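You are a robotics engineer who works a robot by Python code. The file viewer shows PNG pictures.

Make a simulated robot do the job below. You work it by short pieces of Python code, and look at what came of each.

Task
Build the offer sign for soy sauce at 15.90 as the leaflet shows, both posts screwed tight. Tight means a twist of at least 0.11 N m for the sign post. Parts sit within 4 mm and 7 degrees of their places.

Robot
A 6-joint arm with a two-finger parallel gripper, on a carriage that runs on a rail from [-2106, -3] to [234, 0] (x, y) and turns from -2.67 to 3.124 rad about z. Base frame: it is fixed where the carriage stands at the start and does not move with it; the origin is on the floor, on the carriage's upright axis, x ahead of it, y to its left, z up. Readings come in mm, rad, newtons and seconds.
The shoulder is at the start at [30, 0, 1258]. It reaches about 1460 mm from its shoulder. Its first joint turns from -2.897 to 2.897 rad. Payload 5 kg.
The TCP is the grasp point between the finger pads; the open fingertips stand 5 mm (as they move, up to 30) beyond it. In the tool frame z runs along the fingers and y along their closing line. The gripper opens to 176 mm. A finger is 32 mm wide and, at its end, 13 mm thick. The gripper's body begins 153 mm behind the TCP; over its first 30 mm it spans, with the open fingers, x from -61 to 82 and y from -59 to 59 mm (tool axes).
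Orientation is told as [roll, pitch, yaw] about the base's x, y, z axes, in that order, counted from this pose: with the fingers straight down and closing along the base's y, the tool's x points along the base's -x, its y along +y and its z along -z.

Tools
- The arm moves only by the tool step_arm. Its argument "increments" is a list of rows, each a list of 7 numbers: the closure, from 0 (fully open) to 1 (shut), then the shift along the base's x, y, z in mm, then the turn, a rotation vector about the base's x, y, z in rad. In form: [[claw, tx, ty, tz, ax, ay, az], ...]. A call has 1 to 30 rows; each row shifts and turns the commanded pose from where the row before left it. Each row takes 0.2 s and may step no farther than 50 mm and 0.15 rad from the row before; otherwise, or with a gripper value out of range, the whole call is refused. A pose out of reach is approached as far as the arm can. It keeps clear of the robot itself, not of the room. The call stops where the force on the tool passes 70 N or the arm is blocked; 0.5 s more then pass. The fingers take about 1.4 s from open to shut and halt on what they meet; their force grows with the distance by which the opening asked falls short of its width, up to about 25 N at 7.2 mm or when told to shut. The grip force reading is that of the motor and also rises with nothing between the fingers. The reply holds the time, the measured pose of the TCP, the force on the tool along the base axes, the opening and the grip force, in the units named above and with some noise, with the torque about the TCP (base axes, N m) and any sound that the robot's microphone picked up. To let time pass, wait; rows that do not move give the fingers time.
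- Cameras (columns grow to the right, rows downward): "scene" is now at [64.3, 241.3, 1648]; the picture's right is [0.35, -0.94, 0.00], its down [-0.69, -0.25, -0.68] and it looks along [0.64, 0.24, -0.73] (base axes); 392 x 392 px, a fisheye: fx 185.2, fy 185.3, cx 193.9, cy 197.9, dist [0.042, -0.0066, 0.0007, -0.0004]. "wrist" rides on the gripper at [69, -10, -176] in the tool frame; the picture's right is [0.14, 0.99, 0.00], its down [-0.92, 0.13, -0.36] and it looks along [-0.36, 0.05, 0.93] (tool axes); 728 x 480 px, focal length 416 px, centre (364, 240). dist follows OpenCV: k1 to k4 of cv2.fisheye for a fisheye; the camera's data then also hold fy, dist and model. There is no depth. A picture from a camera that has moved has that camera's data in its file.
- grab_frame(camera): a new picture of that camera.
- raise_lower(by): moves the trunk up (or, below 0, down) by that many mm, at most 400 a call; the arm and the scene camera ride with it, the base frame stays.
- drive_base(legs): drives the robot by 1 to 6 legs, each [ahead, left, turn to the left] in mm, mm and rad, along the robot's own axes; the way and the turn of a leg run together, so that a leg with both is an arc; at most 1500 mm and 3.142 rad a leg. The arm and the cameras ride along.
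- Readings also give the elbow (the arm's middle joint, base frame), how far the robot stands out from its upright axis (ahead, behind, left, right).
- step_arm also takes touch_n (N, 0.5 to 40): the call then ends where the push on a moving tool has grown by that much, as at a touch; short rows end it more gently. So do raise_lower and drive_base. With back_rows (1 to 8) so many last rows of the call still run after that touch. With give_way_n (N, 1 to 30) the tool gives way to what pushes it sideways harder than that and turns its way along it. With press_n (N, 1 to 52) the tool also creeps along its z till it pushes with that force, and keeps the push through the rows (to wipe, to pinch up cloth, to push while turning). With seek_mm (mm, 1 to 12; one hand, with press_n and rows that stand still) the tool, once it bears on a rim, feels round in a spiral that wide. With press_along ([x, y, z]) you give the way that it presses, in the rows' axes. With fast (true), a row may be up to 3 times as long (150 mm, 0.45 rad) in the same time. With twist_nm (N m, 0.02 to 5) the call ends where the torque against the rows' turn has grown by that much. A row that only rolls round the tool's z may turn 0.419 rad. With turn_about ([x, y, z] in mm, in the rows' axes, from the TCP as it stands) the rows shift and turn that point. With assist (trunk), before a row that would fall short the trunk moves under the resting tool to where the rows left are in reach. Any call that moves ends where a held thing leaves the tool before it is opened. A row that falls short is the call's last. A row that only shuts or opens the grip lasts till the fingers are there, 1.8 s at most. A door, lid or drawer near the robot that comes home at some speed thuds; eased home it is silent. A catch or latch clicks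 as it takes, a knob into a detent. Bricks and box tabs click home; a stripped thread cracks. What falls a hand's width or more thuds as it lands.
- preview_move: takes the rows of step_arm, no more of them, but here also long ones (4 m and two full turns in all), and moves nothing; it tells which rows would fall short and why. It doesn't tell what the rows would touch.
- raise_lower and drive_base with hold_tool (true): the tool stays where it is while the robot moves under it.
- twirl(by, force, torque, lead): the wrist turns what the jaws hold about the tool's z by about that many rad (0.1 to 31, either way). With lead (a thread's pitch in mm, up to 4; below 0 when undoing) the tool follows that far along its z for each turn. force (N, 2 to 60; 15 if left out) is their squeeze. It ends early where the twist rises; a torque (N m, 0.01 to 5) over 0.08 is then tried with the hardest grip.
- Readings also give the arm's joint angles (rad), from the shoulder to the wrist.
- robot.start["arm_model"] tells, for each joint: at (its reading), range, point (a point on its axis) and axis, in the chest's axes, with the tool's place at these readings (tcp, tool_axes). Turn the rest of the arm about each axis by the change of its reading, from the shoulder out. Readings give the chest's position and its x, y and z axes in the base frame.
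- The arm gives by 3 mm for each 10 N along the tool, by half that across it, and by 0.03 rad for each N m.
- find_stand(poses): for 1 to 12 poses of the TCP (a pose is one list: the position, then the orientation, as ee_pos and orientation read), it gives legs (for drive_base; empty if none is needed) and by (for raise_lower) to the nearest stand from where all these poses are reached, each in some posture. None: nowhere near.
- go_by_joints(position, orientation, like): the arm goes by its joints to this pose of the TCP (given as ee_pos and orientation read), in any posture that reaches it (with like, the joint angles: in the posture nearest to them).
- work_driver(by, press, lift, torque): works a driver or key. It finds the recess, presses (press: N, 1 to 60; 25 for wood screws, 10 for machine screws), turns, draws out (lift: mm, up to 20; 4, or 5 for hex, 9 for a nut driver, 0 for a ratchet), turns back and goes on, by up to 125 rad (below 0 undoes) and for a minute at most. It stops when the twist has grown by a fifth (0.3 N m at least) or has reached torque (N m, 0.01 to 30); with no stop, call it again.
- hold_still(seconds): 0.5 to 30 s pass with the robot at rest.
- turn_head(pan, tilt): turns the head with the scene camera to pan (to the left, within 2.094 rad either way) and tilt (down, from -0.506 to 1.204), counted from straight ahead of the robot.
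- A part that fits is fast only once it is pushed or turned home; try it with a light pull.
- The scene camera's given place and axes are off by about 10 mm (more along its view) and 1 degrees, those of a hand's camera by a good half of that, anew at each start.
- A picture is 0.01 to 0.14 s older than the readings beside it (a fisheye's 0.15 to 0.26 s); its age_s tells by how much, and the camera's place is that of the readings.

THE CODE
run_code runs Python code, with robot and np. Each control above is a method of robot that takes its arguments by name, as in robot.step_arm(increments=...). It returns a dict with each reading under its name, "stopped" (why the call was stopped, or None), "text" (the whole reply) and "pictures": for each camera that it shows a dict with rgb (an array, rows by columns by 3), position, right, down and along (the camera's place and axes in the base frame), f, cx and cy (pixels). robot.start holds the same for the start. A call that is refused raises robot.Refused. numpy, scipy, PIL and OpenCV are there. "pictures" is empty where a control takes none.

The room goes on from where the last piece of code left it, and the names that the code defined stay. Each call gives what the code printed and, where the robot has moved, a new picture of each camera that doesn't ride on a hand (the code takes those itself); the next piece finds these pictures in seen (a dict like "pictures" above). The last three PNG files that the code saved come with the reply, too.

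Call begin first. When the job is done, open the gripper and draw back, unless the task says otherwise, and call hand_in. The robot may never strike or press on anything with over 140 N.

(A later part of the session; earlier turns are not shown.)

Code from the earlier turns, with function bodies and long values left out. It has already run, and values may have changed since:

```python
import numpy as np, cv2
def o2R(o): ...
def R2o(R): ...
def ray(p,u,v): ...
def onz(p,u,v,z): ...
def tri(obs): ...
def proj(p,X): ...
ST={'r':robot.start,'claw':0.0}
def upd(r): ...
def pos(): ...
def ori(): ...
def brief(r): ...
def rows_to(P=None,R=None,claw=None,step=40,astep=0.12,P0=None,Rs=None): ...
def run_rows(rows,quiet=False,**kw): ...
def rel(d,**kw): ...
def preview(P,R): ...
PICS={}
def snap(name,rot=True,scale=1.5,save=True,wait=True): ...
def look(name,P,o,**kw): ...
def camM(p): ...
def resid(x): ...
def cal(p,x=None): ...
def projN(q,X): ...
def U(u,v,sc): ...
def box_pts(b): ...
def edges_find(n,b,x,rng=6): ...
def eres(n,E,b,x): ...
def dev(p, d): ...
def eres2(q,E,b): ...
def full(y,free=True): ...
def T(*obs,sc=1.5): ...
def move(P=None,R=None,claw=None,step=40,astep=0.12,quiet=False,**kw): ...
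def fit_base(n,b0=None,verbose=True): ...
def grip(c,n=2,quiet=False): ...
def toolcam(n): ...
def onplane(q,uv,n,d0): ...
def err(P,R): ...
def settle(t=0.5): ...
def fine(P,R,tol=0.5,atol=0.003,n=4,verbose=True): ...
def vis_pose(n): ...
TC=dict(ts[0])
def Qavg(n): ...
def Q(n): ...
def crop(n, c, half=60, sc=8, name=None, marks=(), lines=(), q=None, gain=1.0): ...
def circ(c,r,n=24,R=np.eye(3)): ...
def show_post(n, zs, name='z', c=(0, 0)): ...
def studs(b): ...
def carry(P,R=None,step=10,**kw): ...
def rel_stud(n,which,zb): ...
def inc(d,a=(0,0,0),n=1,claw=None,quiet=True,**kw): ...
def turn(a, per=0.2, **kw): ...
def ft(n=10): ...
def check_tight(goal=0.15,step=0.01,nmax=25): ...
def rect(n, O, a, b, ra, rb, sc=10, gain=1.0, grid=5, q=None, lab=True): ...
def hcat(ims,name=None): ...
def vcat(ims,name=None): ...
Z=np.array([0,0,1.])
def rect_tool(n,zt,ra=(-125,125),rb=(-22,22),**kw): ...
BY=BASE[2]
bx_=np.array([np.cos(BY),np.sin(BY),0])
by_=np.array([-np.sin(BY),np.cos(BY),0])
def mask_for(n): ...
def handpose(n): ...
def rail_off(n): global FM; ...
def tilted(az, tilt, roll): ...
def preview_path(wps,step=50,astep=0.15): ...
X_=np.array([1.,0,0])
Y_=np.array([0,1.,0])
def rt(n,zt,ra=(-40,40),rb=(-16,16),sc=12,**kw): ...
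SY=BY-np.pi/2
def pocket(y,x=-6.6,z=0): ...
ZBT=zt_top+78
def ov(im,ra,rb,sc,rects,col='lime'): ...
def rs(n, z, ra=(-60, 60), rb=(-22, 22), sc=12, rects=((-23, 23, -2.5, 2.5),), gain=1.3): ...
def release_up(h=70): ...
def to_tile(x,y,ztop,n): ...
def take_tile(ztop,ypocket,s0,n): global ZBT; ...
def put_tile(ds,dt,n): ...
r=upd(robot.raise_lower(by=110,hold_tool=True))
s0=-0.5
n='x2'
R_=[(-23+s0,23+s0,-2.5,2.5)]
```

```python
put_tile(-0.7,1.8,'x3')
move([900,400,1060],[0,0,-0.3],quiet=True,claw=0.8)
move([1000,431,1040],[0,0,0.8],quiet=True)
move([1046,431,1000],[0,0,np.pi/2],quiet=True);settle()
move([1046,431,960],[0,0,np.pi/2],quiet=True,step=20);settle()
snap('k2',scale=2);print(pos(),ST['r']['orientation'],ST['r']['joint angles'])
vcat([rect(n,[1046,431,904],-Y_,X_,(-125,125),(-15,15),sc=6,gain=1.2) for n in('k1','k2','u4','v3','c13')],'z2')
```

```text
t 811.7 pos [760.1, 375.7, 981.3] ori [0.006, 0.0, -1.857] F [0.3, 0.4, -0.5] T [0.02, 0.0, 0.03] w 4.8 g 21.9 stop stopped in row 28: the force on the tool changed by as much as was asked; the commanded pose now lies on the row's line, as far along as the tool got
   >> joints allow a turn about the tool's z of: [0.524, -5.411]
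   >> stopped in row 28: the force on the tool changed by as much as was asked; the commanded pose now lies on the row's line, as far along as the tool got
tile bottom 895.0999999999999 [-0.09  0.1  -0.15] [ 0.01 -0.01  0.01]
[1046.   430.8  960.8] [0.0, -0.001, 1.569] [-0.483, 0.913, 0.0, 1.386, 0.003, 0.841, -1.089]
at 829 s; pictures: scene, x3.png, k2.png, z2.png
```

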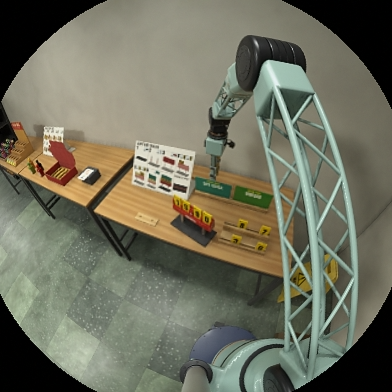

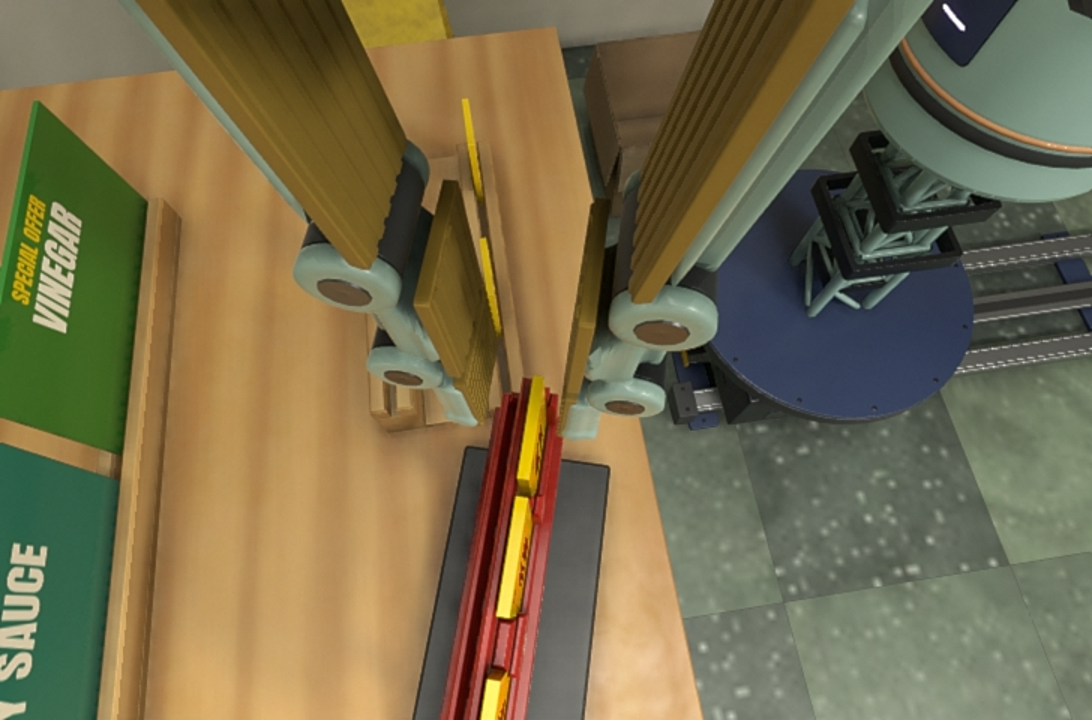

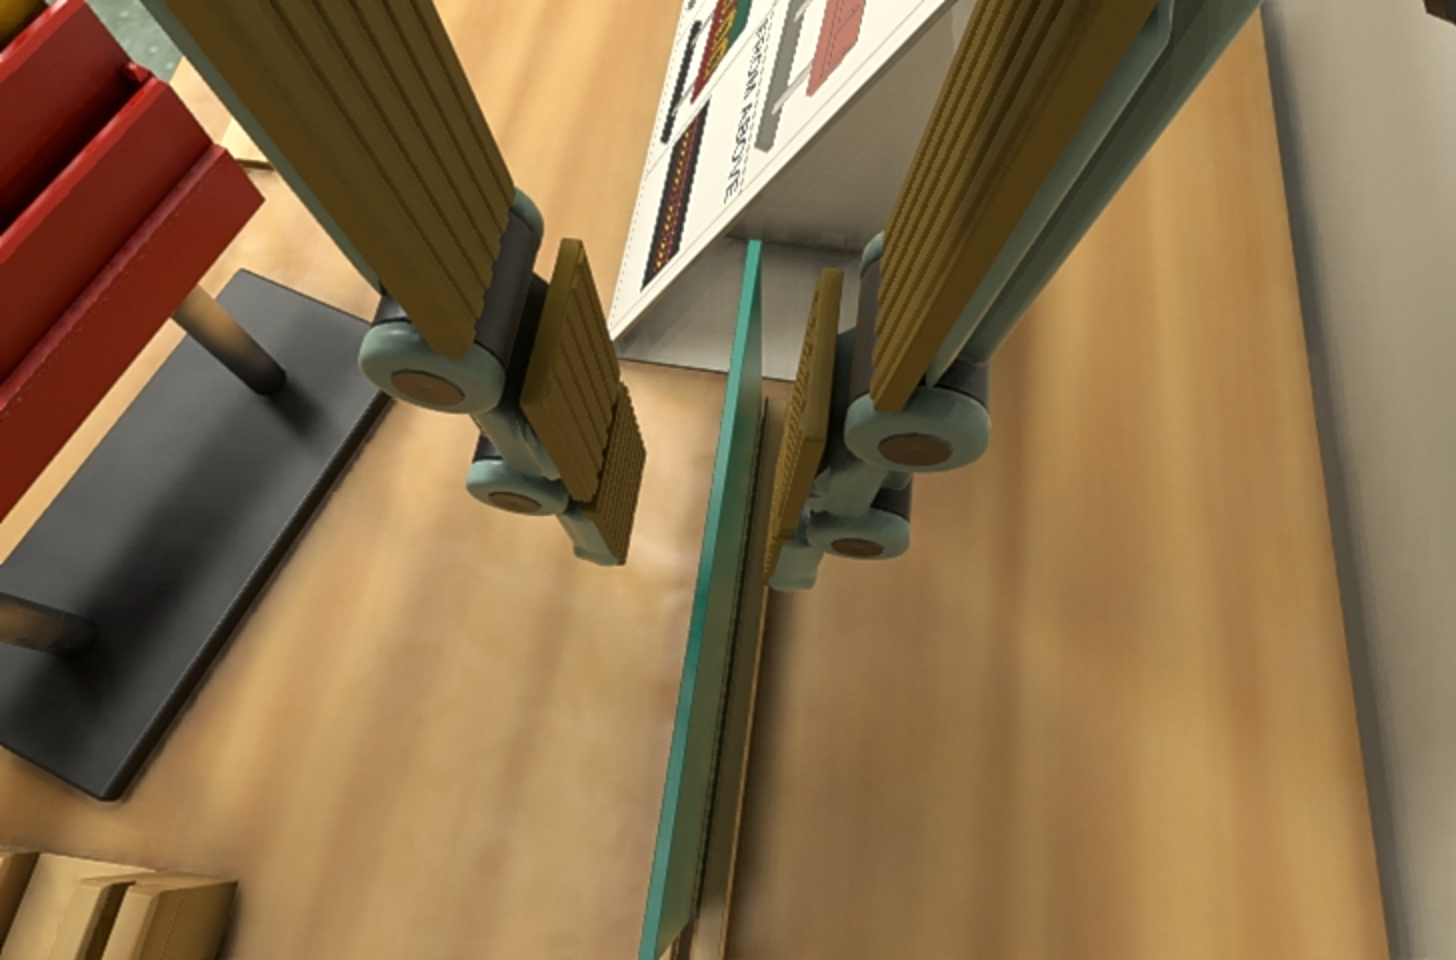

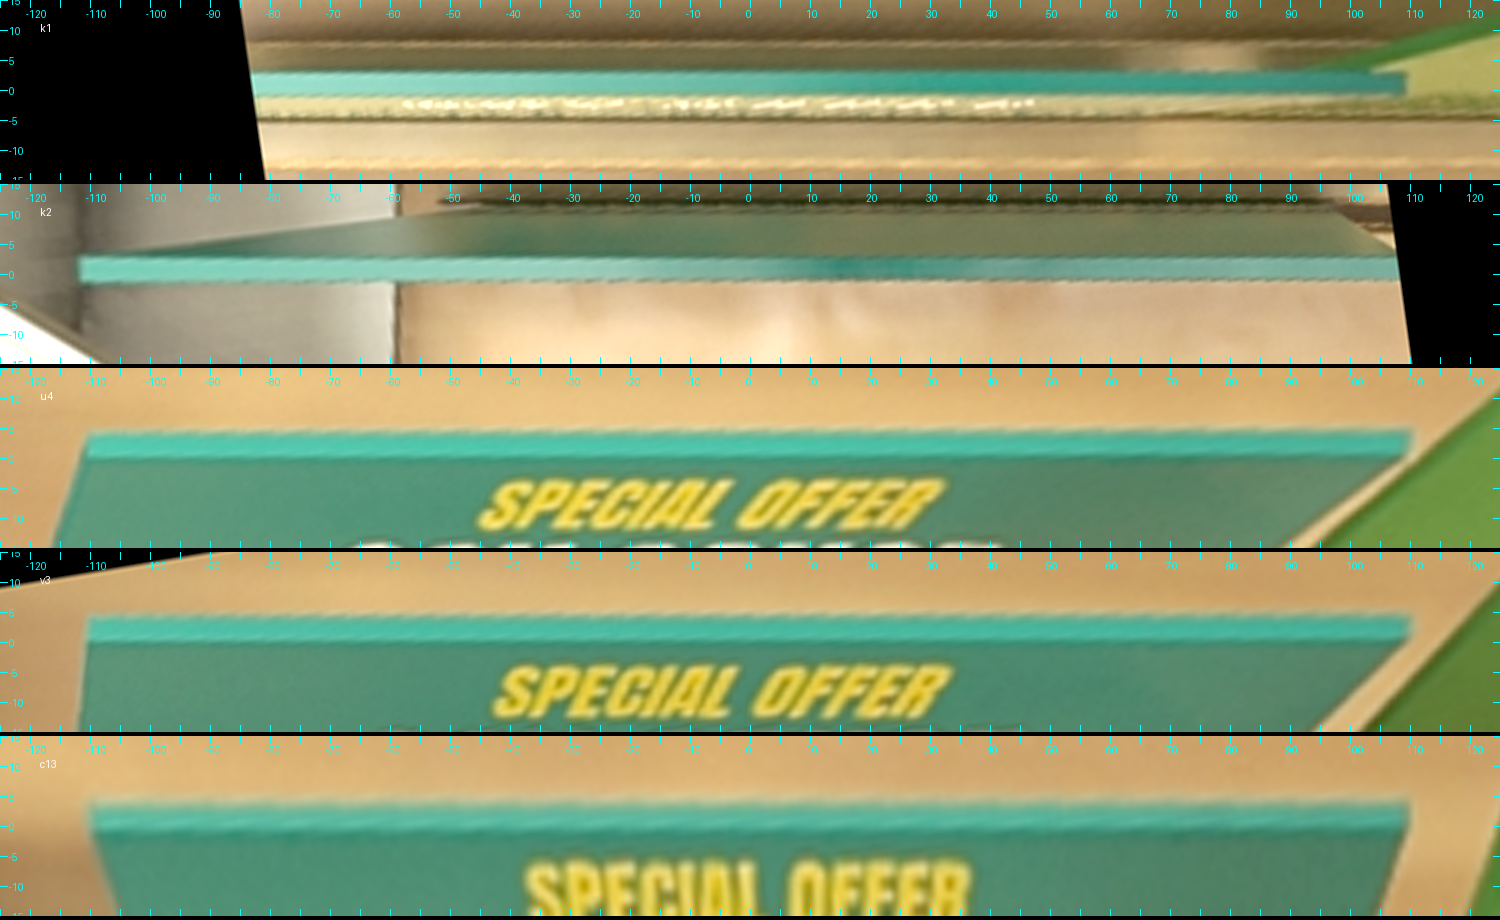

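```python
CY=np.pi/2
move([1049.5,431.4,935],[0,0,CY],quiet=True,step=10,claw=0.84);settle()
move([1049.5,431.4,888],[0,0,CY],quiet=True,step=6,touch_n=3);brief(settle())
snap('k3',scale=2)
def rc_(n,zt,ra=(-125,125),rb=(-15,15),sc=6,rects=((-110,110,-2,2),),gain=1.2): return ov(rect(n,[0,0,zt],[1,0,0],[0,-1,0],ra,rb,q=TC,sc=sc,gain=gain),ra,rb,sc,rects)
vcat([rc_('k3',pos()[2]-904.7),rc_('k3',pos()[2]-795)],'z2')
```

```text
t 832.9 pos [1049.7, 431.2, 887.3] ori [0.0, -0.001, 1.569] F [-0.7, -0.4, 0.1] T [0.03, 0.0, 0.01] w 28.1 g 0.1 stop None
   >> mean force: [0.47, 0.4, 0.43]
at 833 s; pictures: scene, k3.png, z2.png
```

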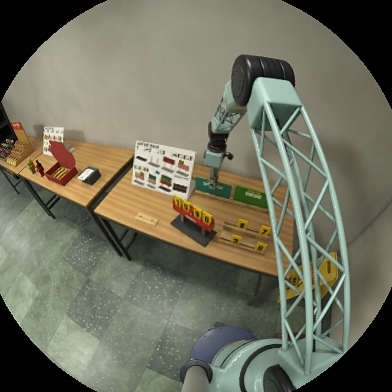

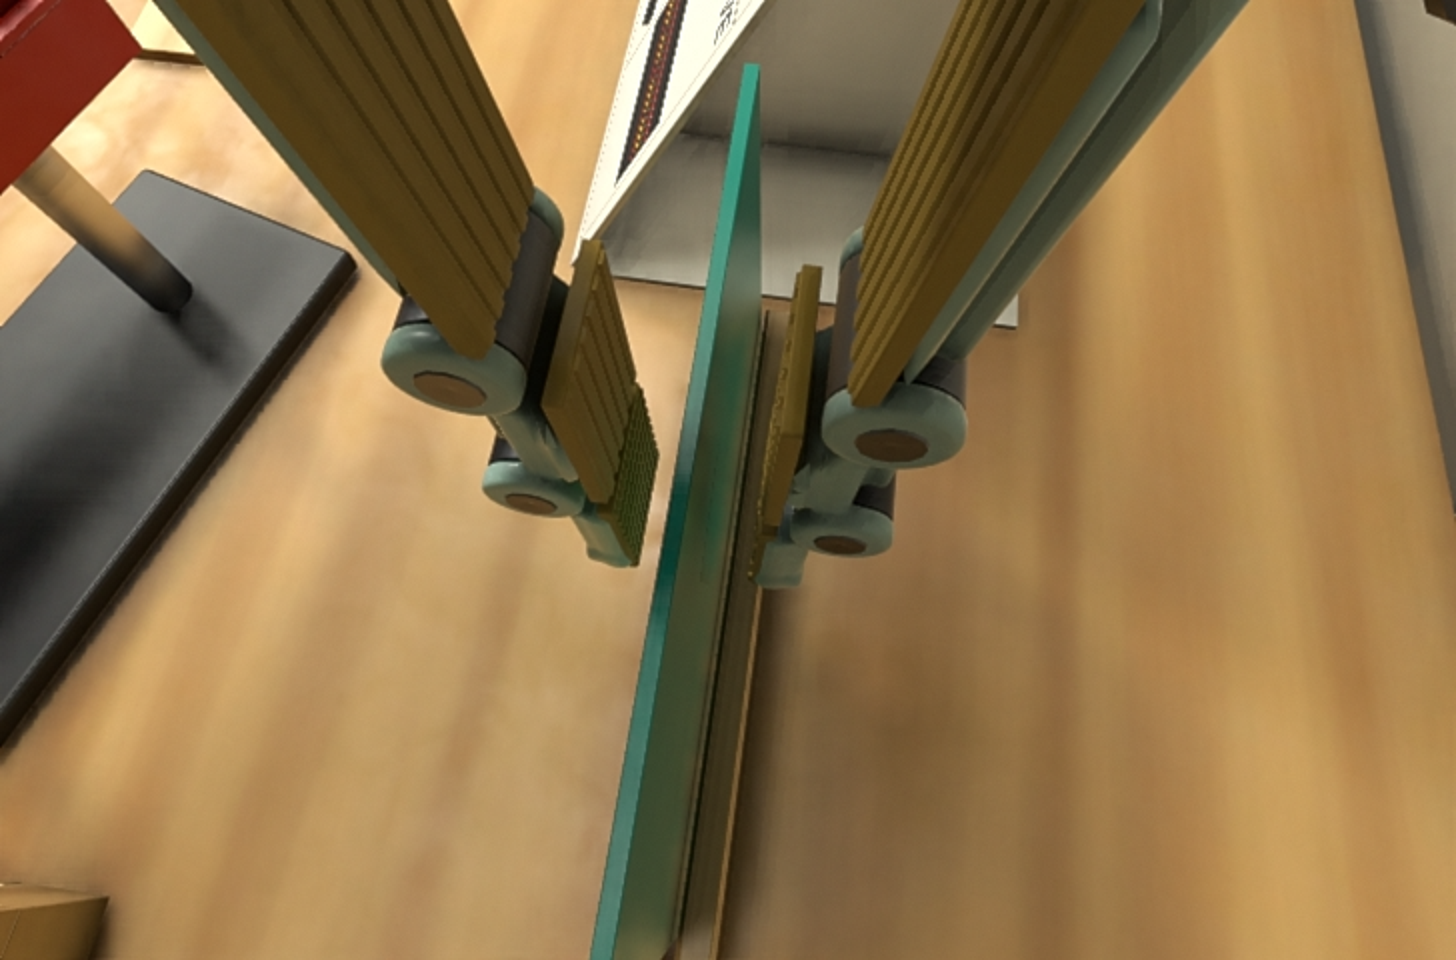

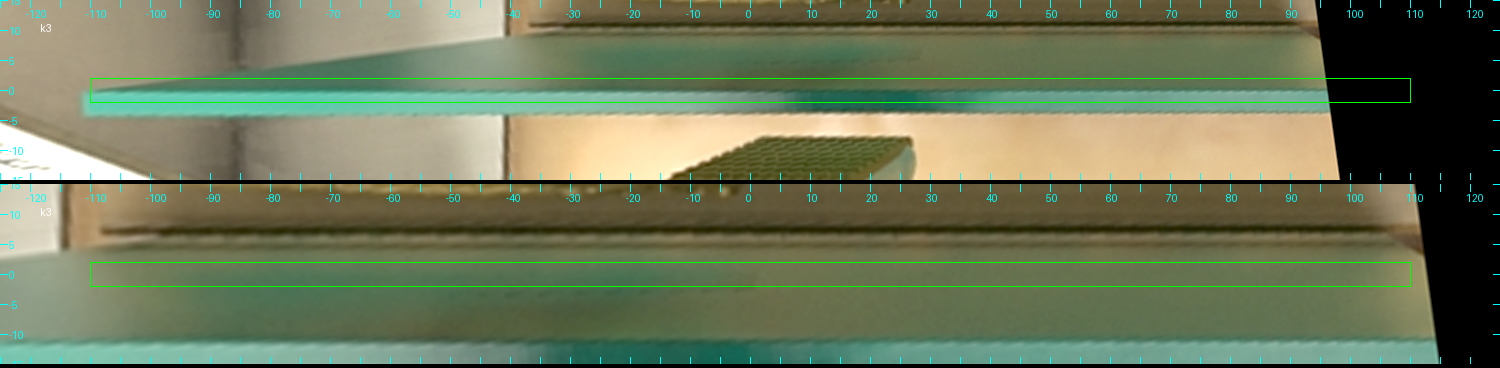

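```python
inc([1.8,0.3,0]);settle()
grip(0.92,2,quiet=True);r=grip(1.0,4)
ZT=pos()[2]-904.7;zg=pos()[2]
r=inc([0,0,40],n=14,touch_n=6,quiet=False);print(ft(3))
snap('k4',scale=2)
vcat([rc_('k4',ZT),rc_('k4',ZT+130),rc_('k4',ZT+140)],'z2')
```

```text
t 836.4 pos [1050.6, 429.8, 888.3] ori [0.0, -0.001, 1.571] F [-1.2, 0.1, 0.3] T [-0.01, 0.02, 0.0] w 3.9 g 21.0 stop None
   >> mean force: [-0.17, 0.18, -0.08]
   >> joints allow a turn about the tool's z of: [4.014, -1.92]
t 839.9 pos [1052.1, 430.5, 928.6] ori [0.0, -0.001, 1.569] F [0.8, 0.3, -1.1] T [0.03, -0.02, -0.02] w 3.9 g 20.8 stop None
   >> joints allow a turn about the tool's z of: [4.014, -1.92]
(array([ 0.06,  0.07, -0.76]), array([-0.02,  0.01,  0.  ]))
at 842 s; pictures: scene, k4.png, z2.png
```

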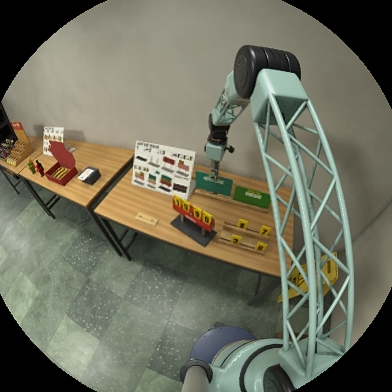

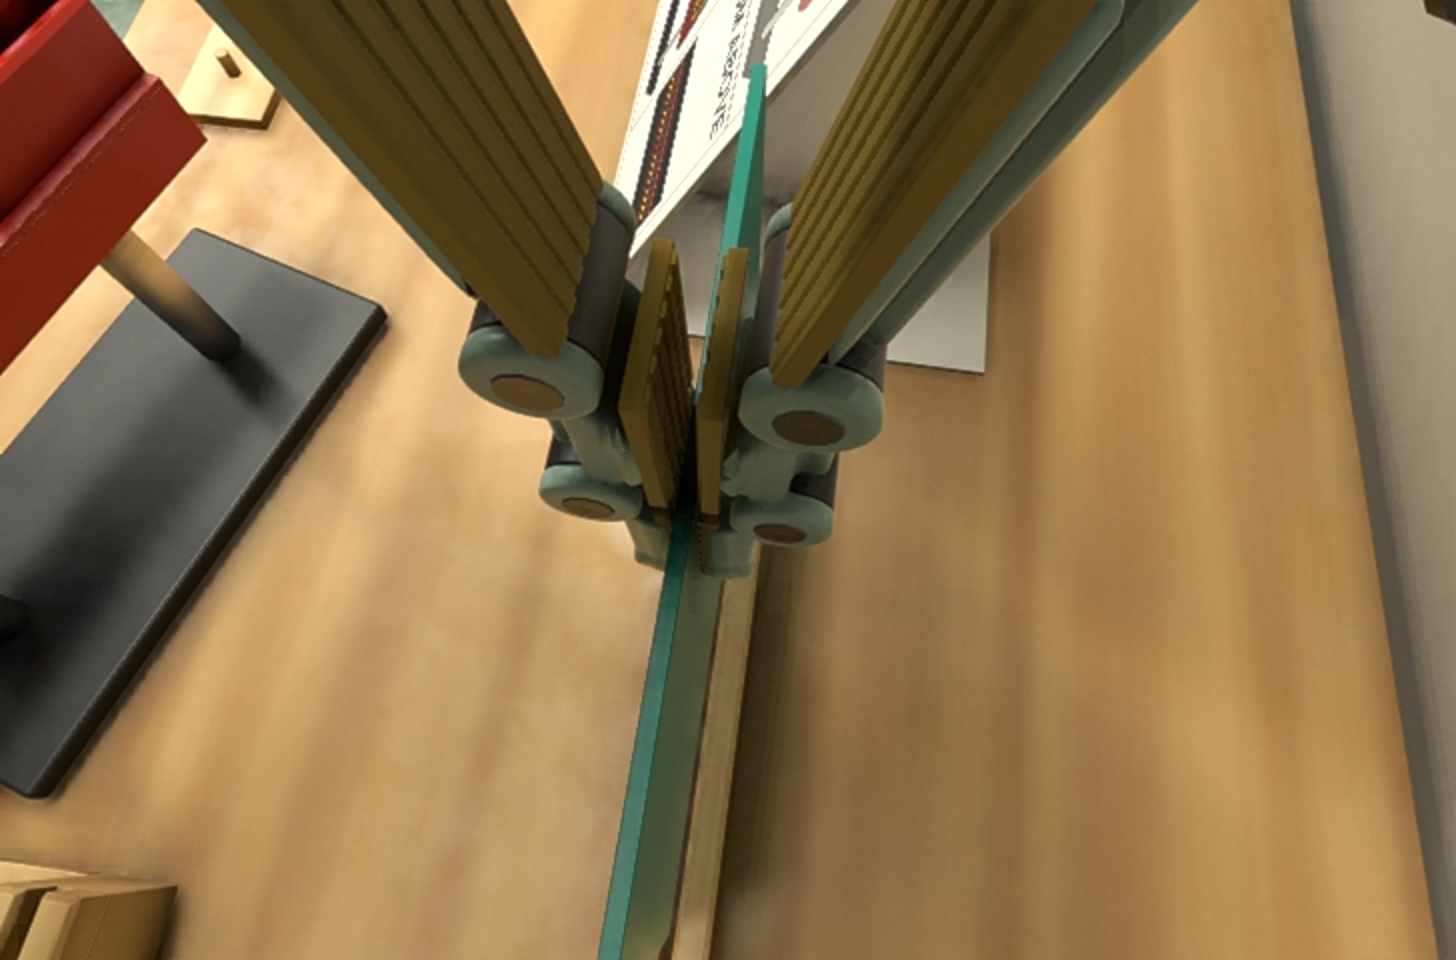

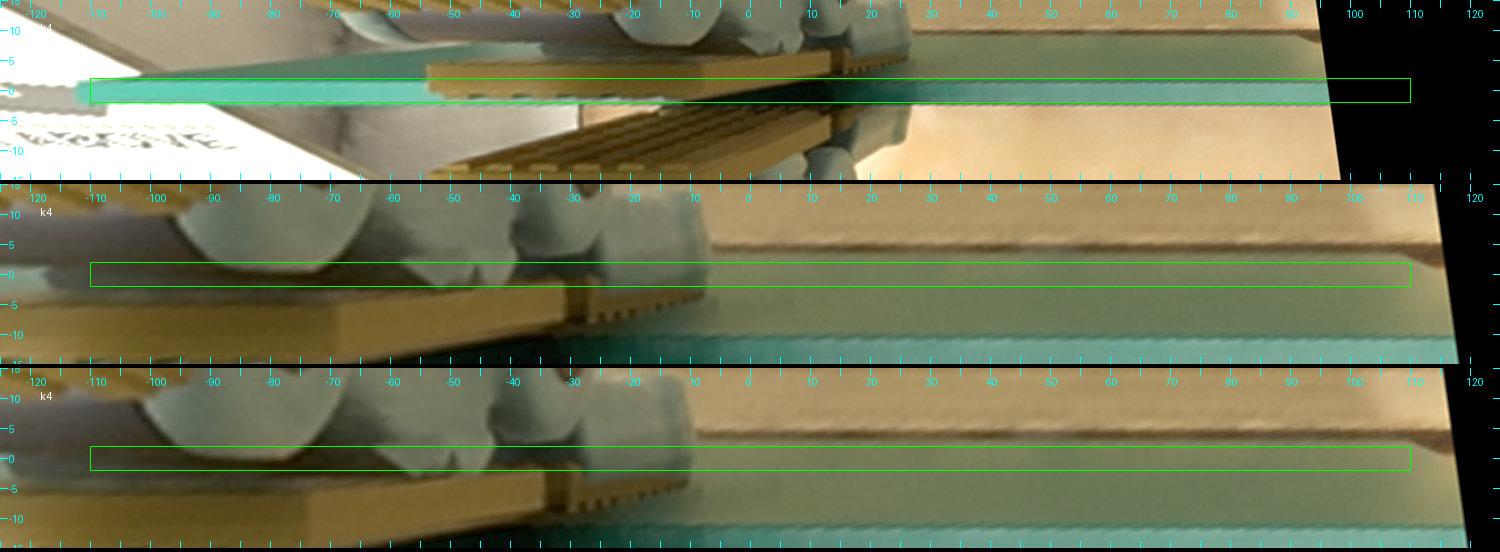

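```python
ZBC=ZT+137;CS=BY+np.pi/2
carry([1010,428,990],step=8)
carry([920,435,1115],[0,0,CS],step=8)
carry(pocket(0,x=14,z=1115),[0,0,CS],step=8);settle()
carry(pocket(0,x=7,z=975+ZBC+6),[0,0,CS],step=4);settle()
snap('k5',scale=2);print(pos(),ST['r']['orientation'],ST['r']['gripper_width'],ST['r']['joint angles'])
def rsc(n,z,ra=(-125,125),rb=(-17,17),sc=6,rects=((-110.7,109.3,-0.8,3.2),),gain=1.3):
    t,Rt=handpose(n);c=t+Rt@[0,0,ZBC];c[2]=z;a=Rt[:,0].copy();a[2]=0;a/=np.linalg.norm(a);b=np.cross(Z,a)
    return ov(rect(n,c,a,b,ra,rb,sc=sc,q=cal(PICS[n]),gain=gain),ra,rb,sc,rects)
vcat([rc_('k5',ZT),rc_('k5',ZBC),rsc('k5',866+84),rsc('k5',866+57),rsc('k5',866+29.5)],'z2')
```

```text
[ 798.4  455.7 1101. ] [-0.008, -0.003, 1.282] 3.9 [-0.677, 0.538, 0.0, 1.848, -0.005, 0.747, -0.6]
at 855 s; pictures: scene, k5.png, z2.png
```

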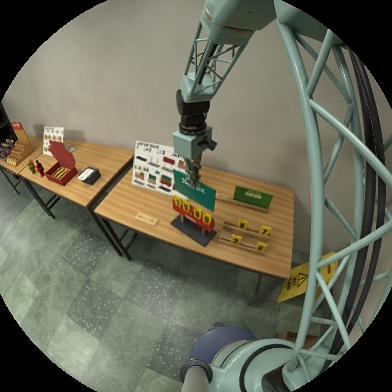

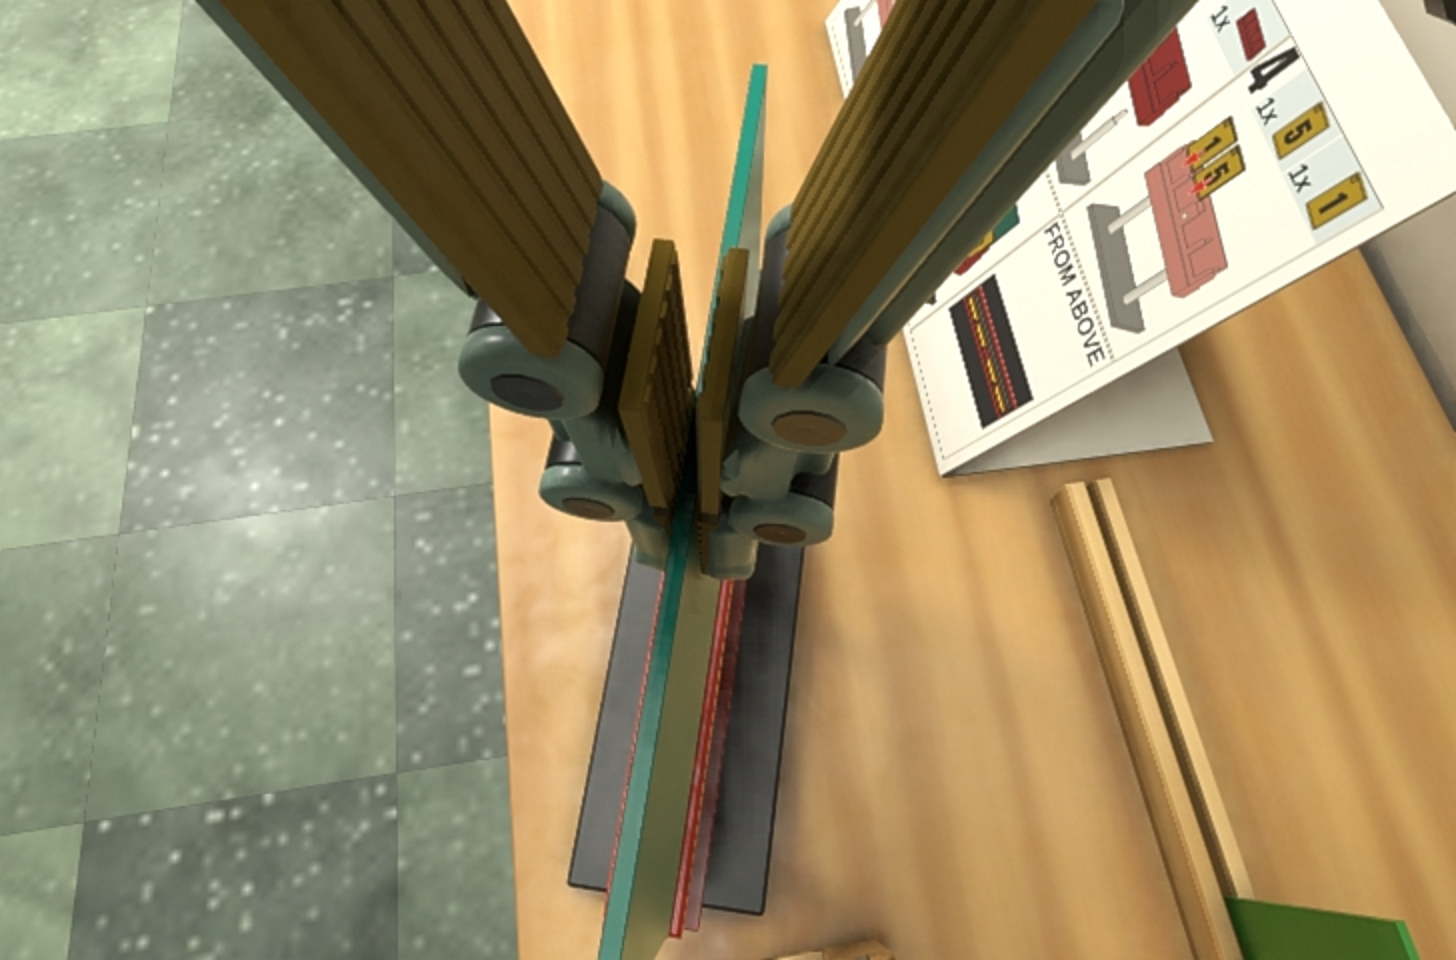

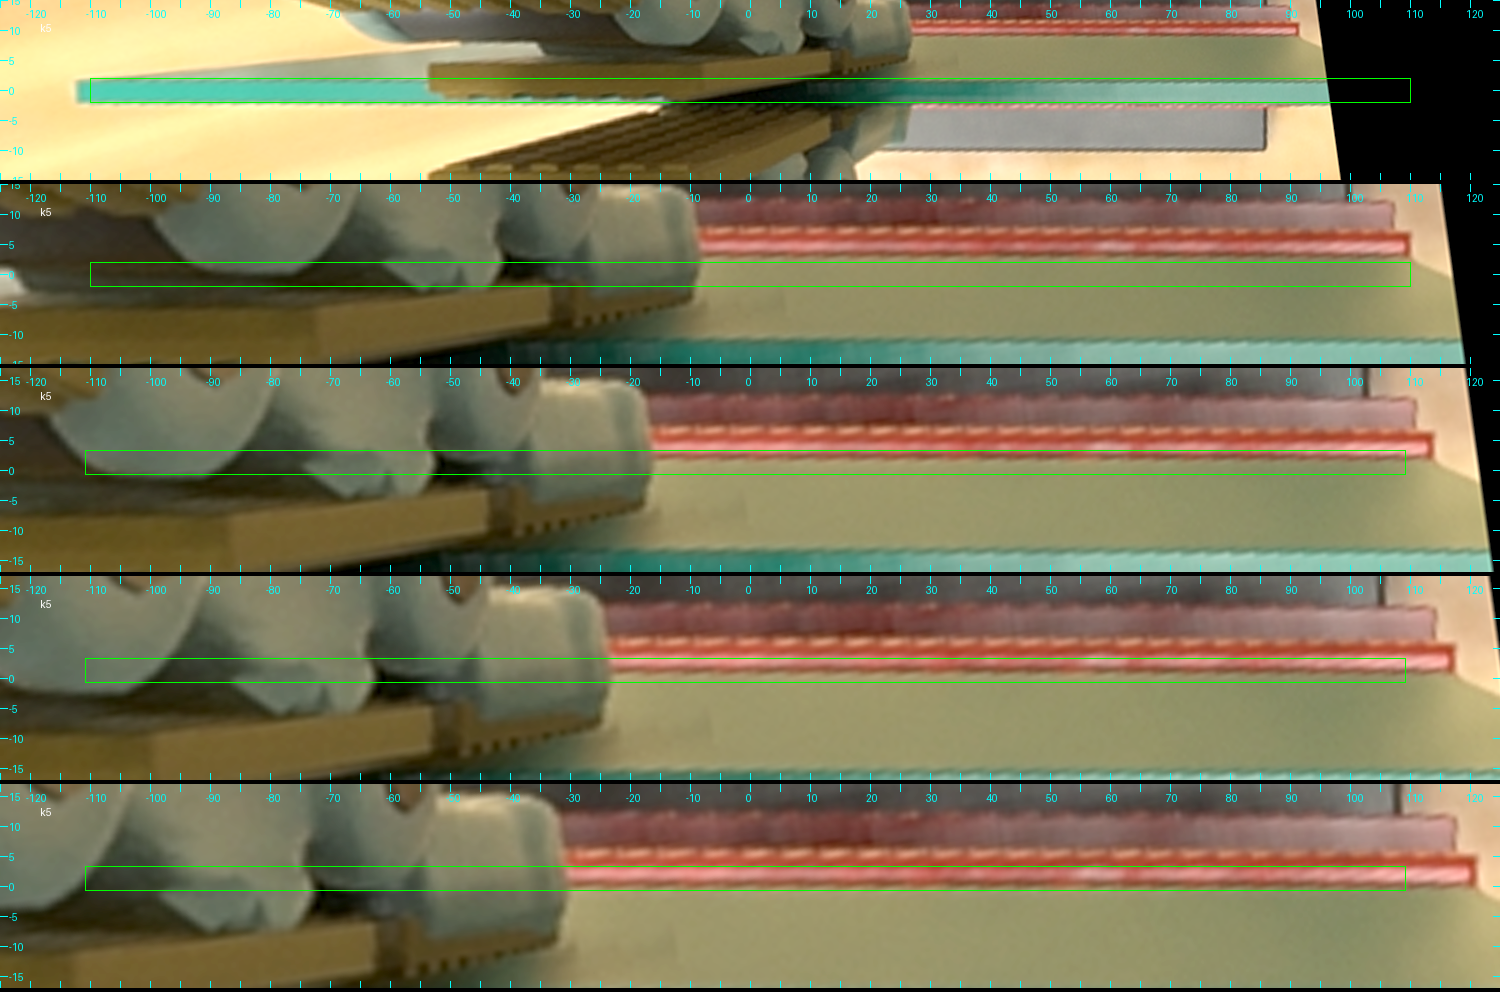

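```python
inc(-2.8*bx_-0.8*by_,[0.006,0.002,0]);settle()
inc([0,0,-22],n=8,touch_n=3);settle()
def card_view(n):
    snap(n,save=False);print(pos(),ST['r']['orientation'],'bottom',pos()[2]-ZBC)
    R_=((-110.5,109.5,-1.2,2.8),)
    vcat([rc_(n,ZBC,ra=(-10,125),sc=11,rb=(-8,15),rects=R_),rsc(n,866+57,ra=(-10,125),sc=11,rb=(-8,15),rects=R_),rsc(n,866+29.5,ra=(-10,125),sc=11,rb=(-8,17),rects=R_)],'z2')
card_view('k6')
```

```text
[ 796.3  455.7 1079.2] [-0.001, -0.011, 1.28] bottom 958.6000000000001
at 859 s; pictures: scene, z2.png
```

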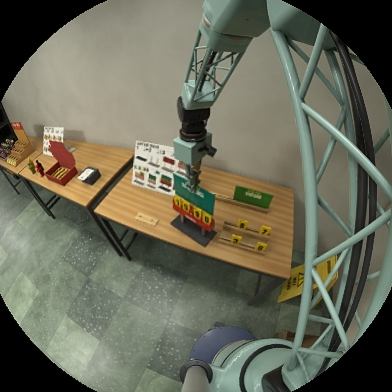

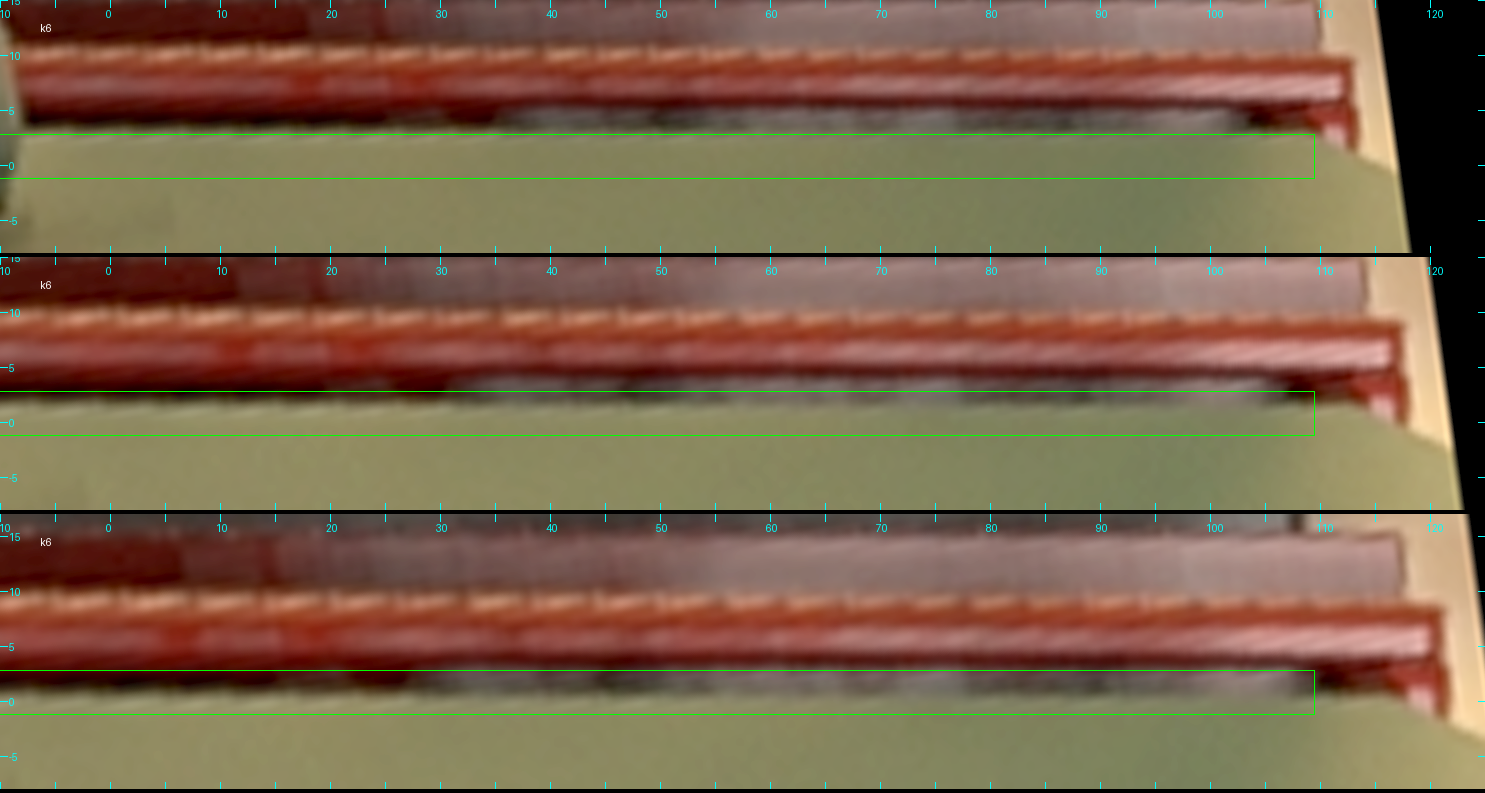

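```python
inc(1.6*bx_-2.6*by_,0.014*by_);settle()
card_view('k7')
```

```text
[ 795.5  453.9 1079.3] [0.014, -0.013, 1.281] bottom 958.7
at 860 s; pictures: scene, z2.png
```

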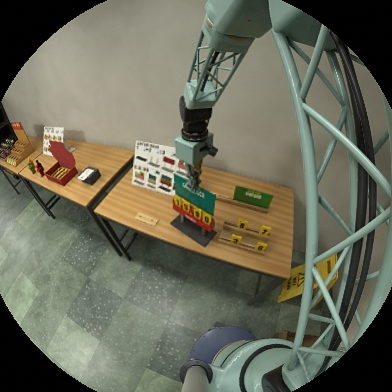

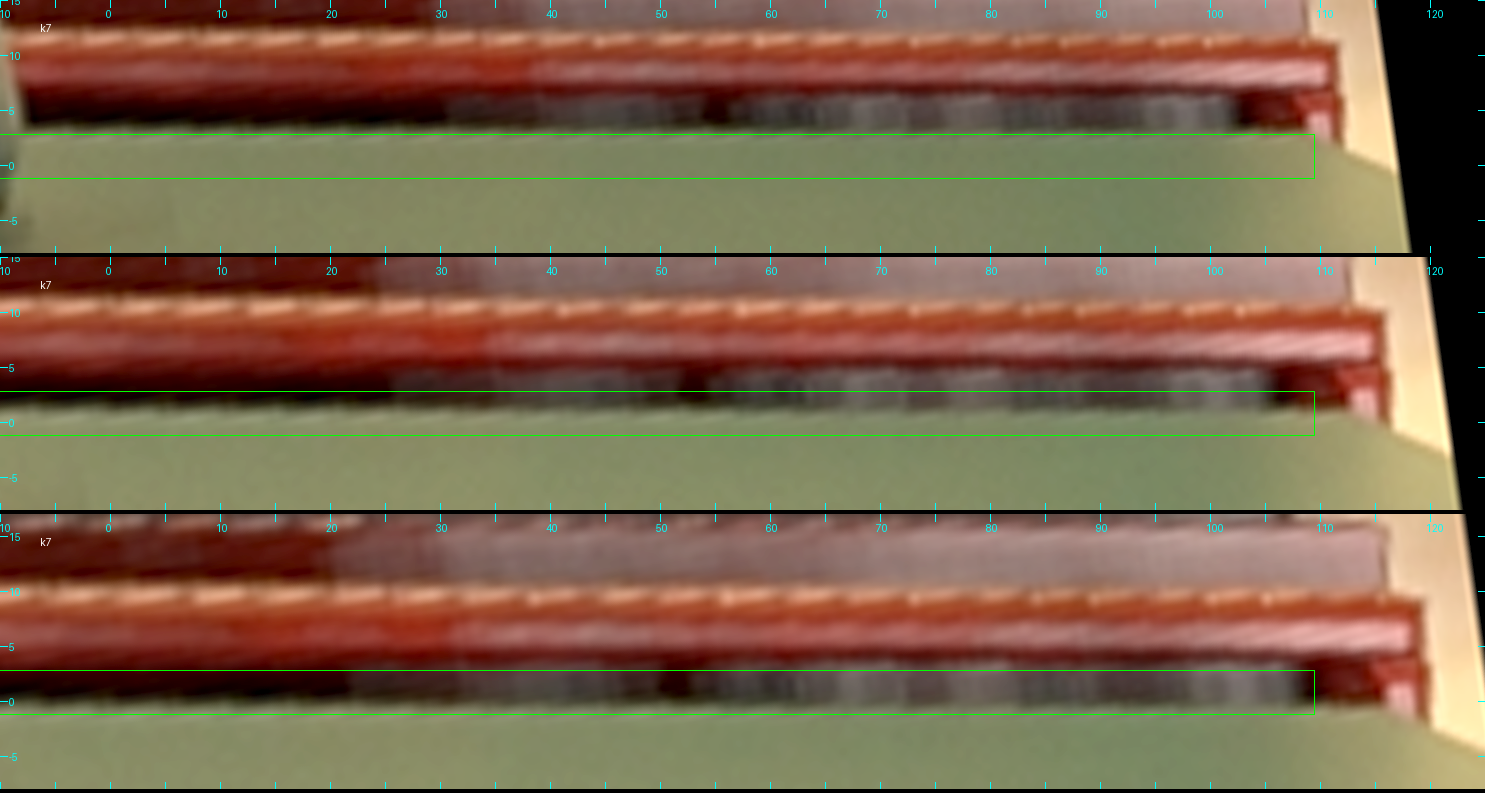

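```python
inc([0,0,0],-0.011*bx_);settle()
r=inc([0,0,-24],n=12,touch_n=3,quiet=False);settle()
card_view('k8')
```

```text
t 864.1 pos [796.7, 451.6, 1054.8] ori [0.014, 0.0, 1.281] F [0.0, -0.8, -0.6] T [-0.01, 0.01, 0.0] w 3.9 g 21.3 stop None
   >> joints allow a turn about the tool's z of: [3.665, -2.269]
[ 796.8  451.7 1054.5] [0.014, 0.002, 1.281] bottom 933.9000000000001
at 865 s; pictures: scene, z2.png
```

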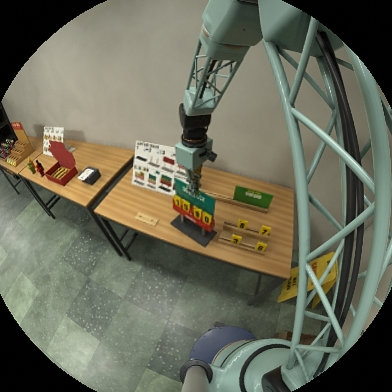

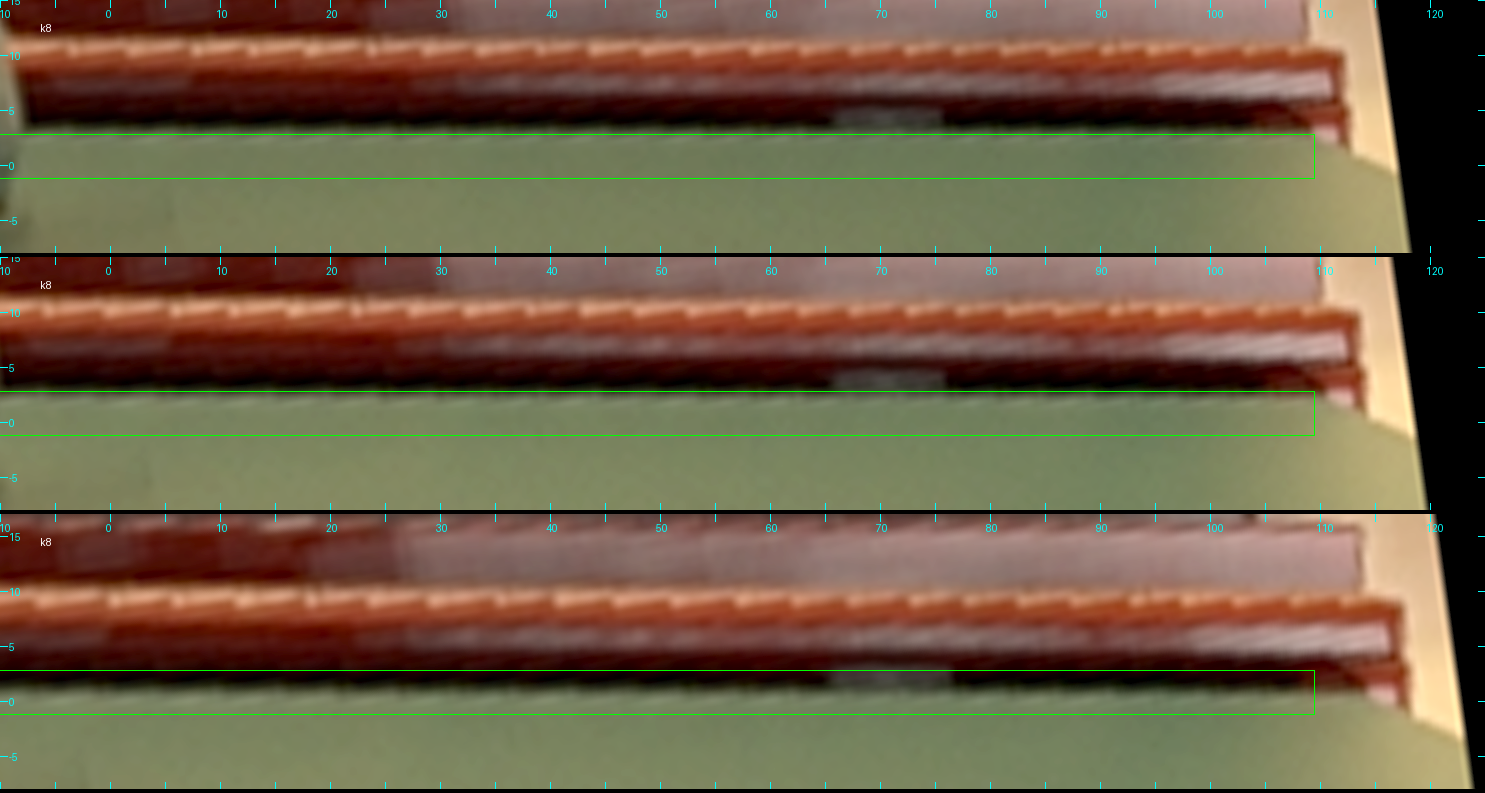

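```python
inc(1.2*by_);settle();snap('k9a',save=False);im=rsc('k9a',866+57,ra=(-10,125),sc=11,rb=(-8,15),rects=((-111.2,108.8,-0.9,3.1),))
r=inc([0,0,-48],n=30,touch_n=4,quiet=False);print(ft(3));print('bottom',pos()[2]-ZBC)
snap('k9',scale=2)
vcat([im,rsc('k9',866+57,ra=(-10,125),sc=11,rb=(-8,15),rects=((-111.2,108.8,-0.9,3.1),)),rc_('k9',ZT),rc_('k5',ZT)],'z2')
```

```text
t 872.8 pos [795.7, 454.2, 1012.9] ori [0.015, -0.003, 1.282] F [-0.2, -0.3, -0.5] T [0.09, 0.03, 0.0] w 3.9 g 21.0 stop stopped in row 28: the force on the tool changed by as much as was asked; the commanded pose now lies on the row's line, as far along as the tool got
   >> joints allow a turn about the tool's z of: [3.665, -2.269]
   >> stopped in row 28: the force on the tool changed by as much as was asked; the commanded pose now lies on the row's line, as far along as the tool got
(array([-0.14,  0.15, -0.  ]), array([ 0.09, -0.01,  0.01]))
bottom 892.3000000000001
at 875 s; pictures: scene, k9.png, z2.png
```

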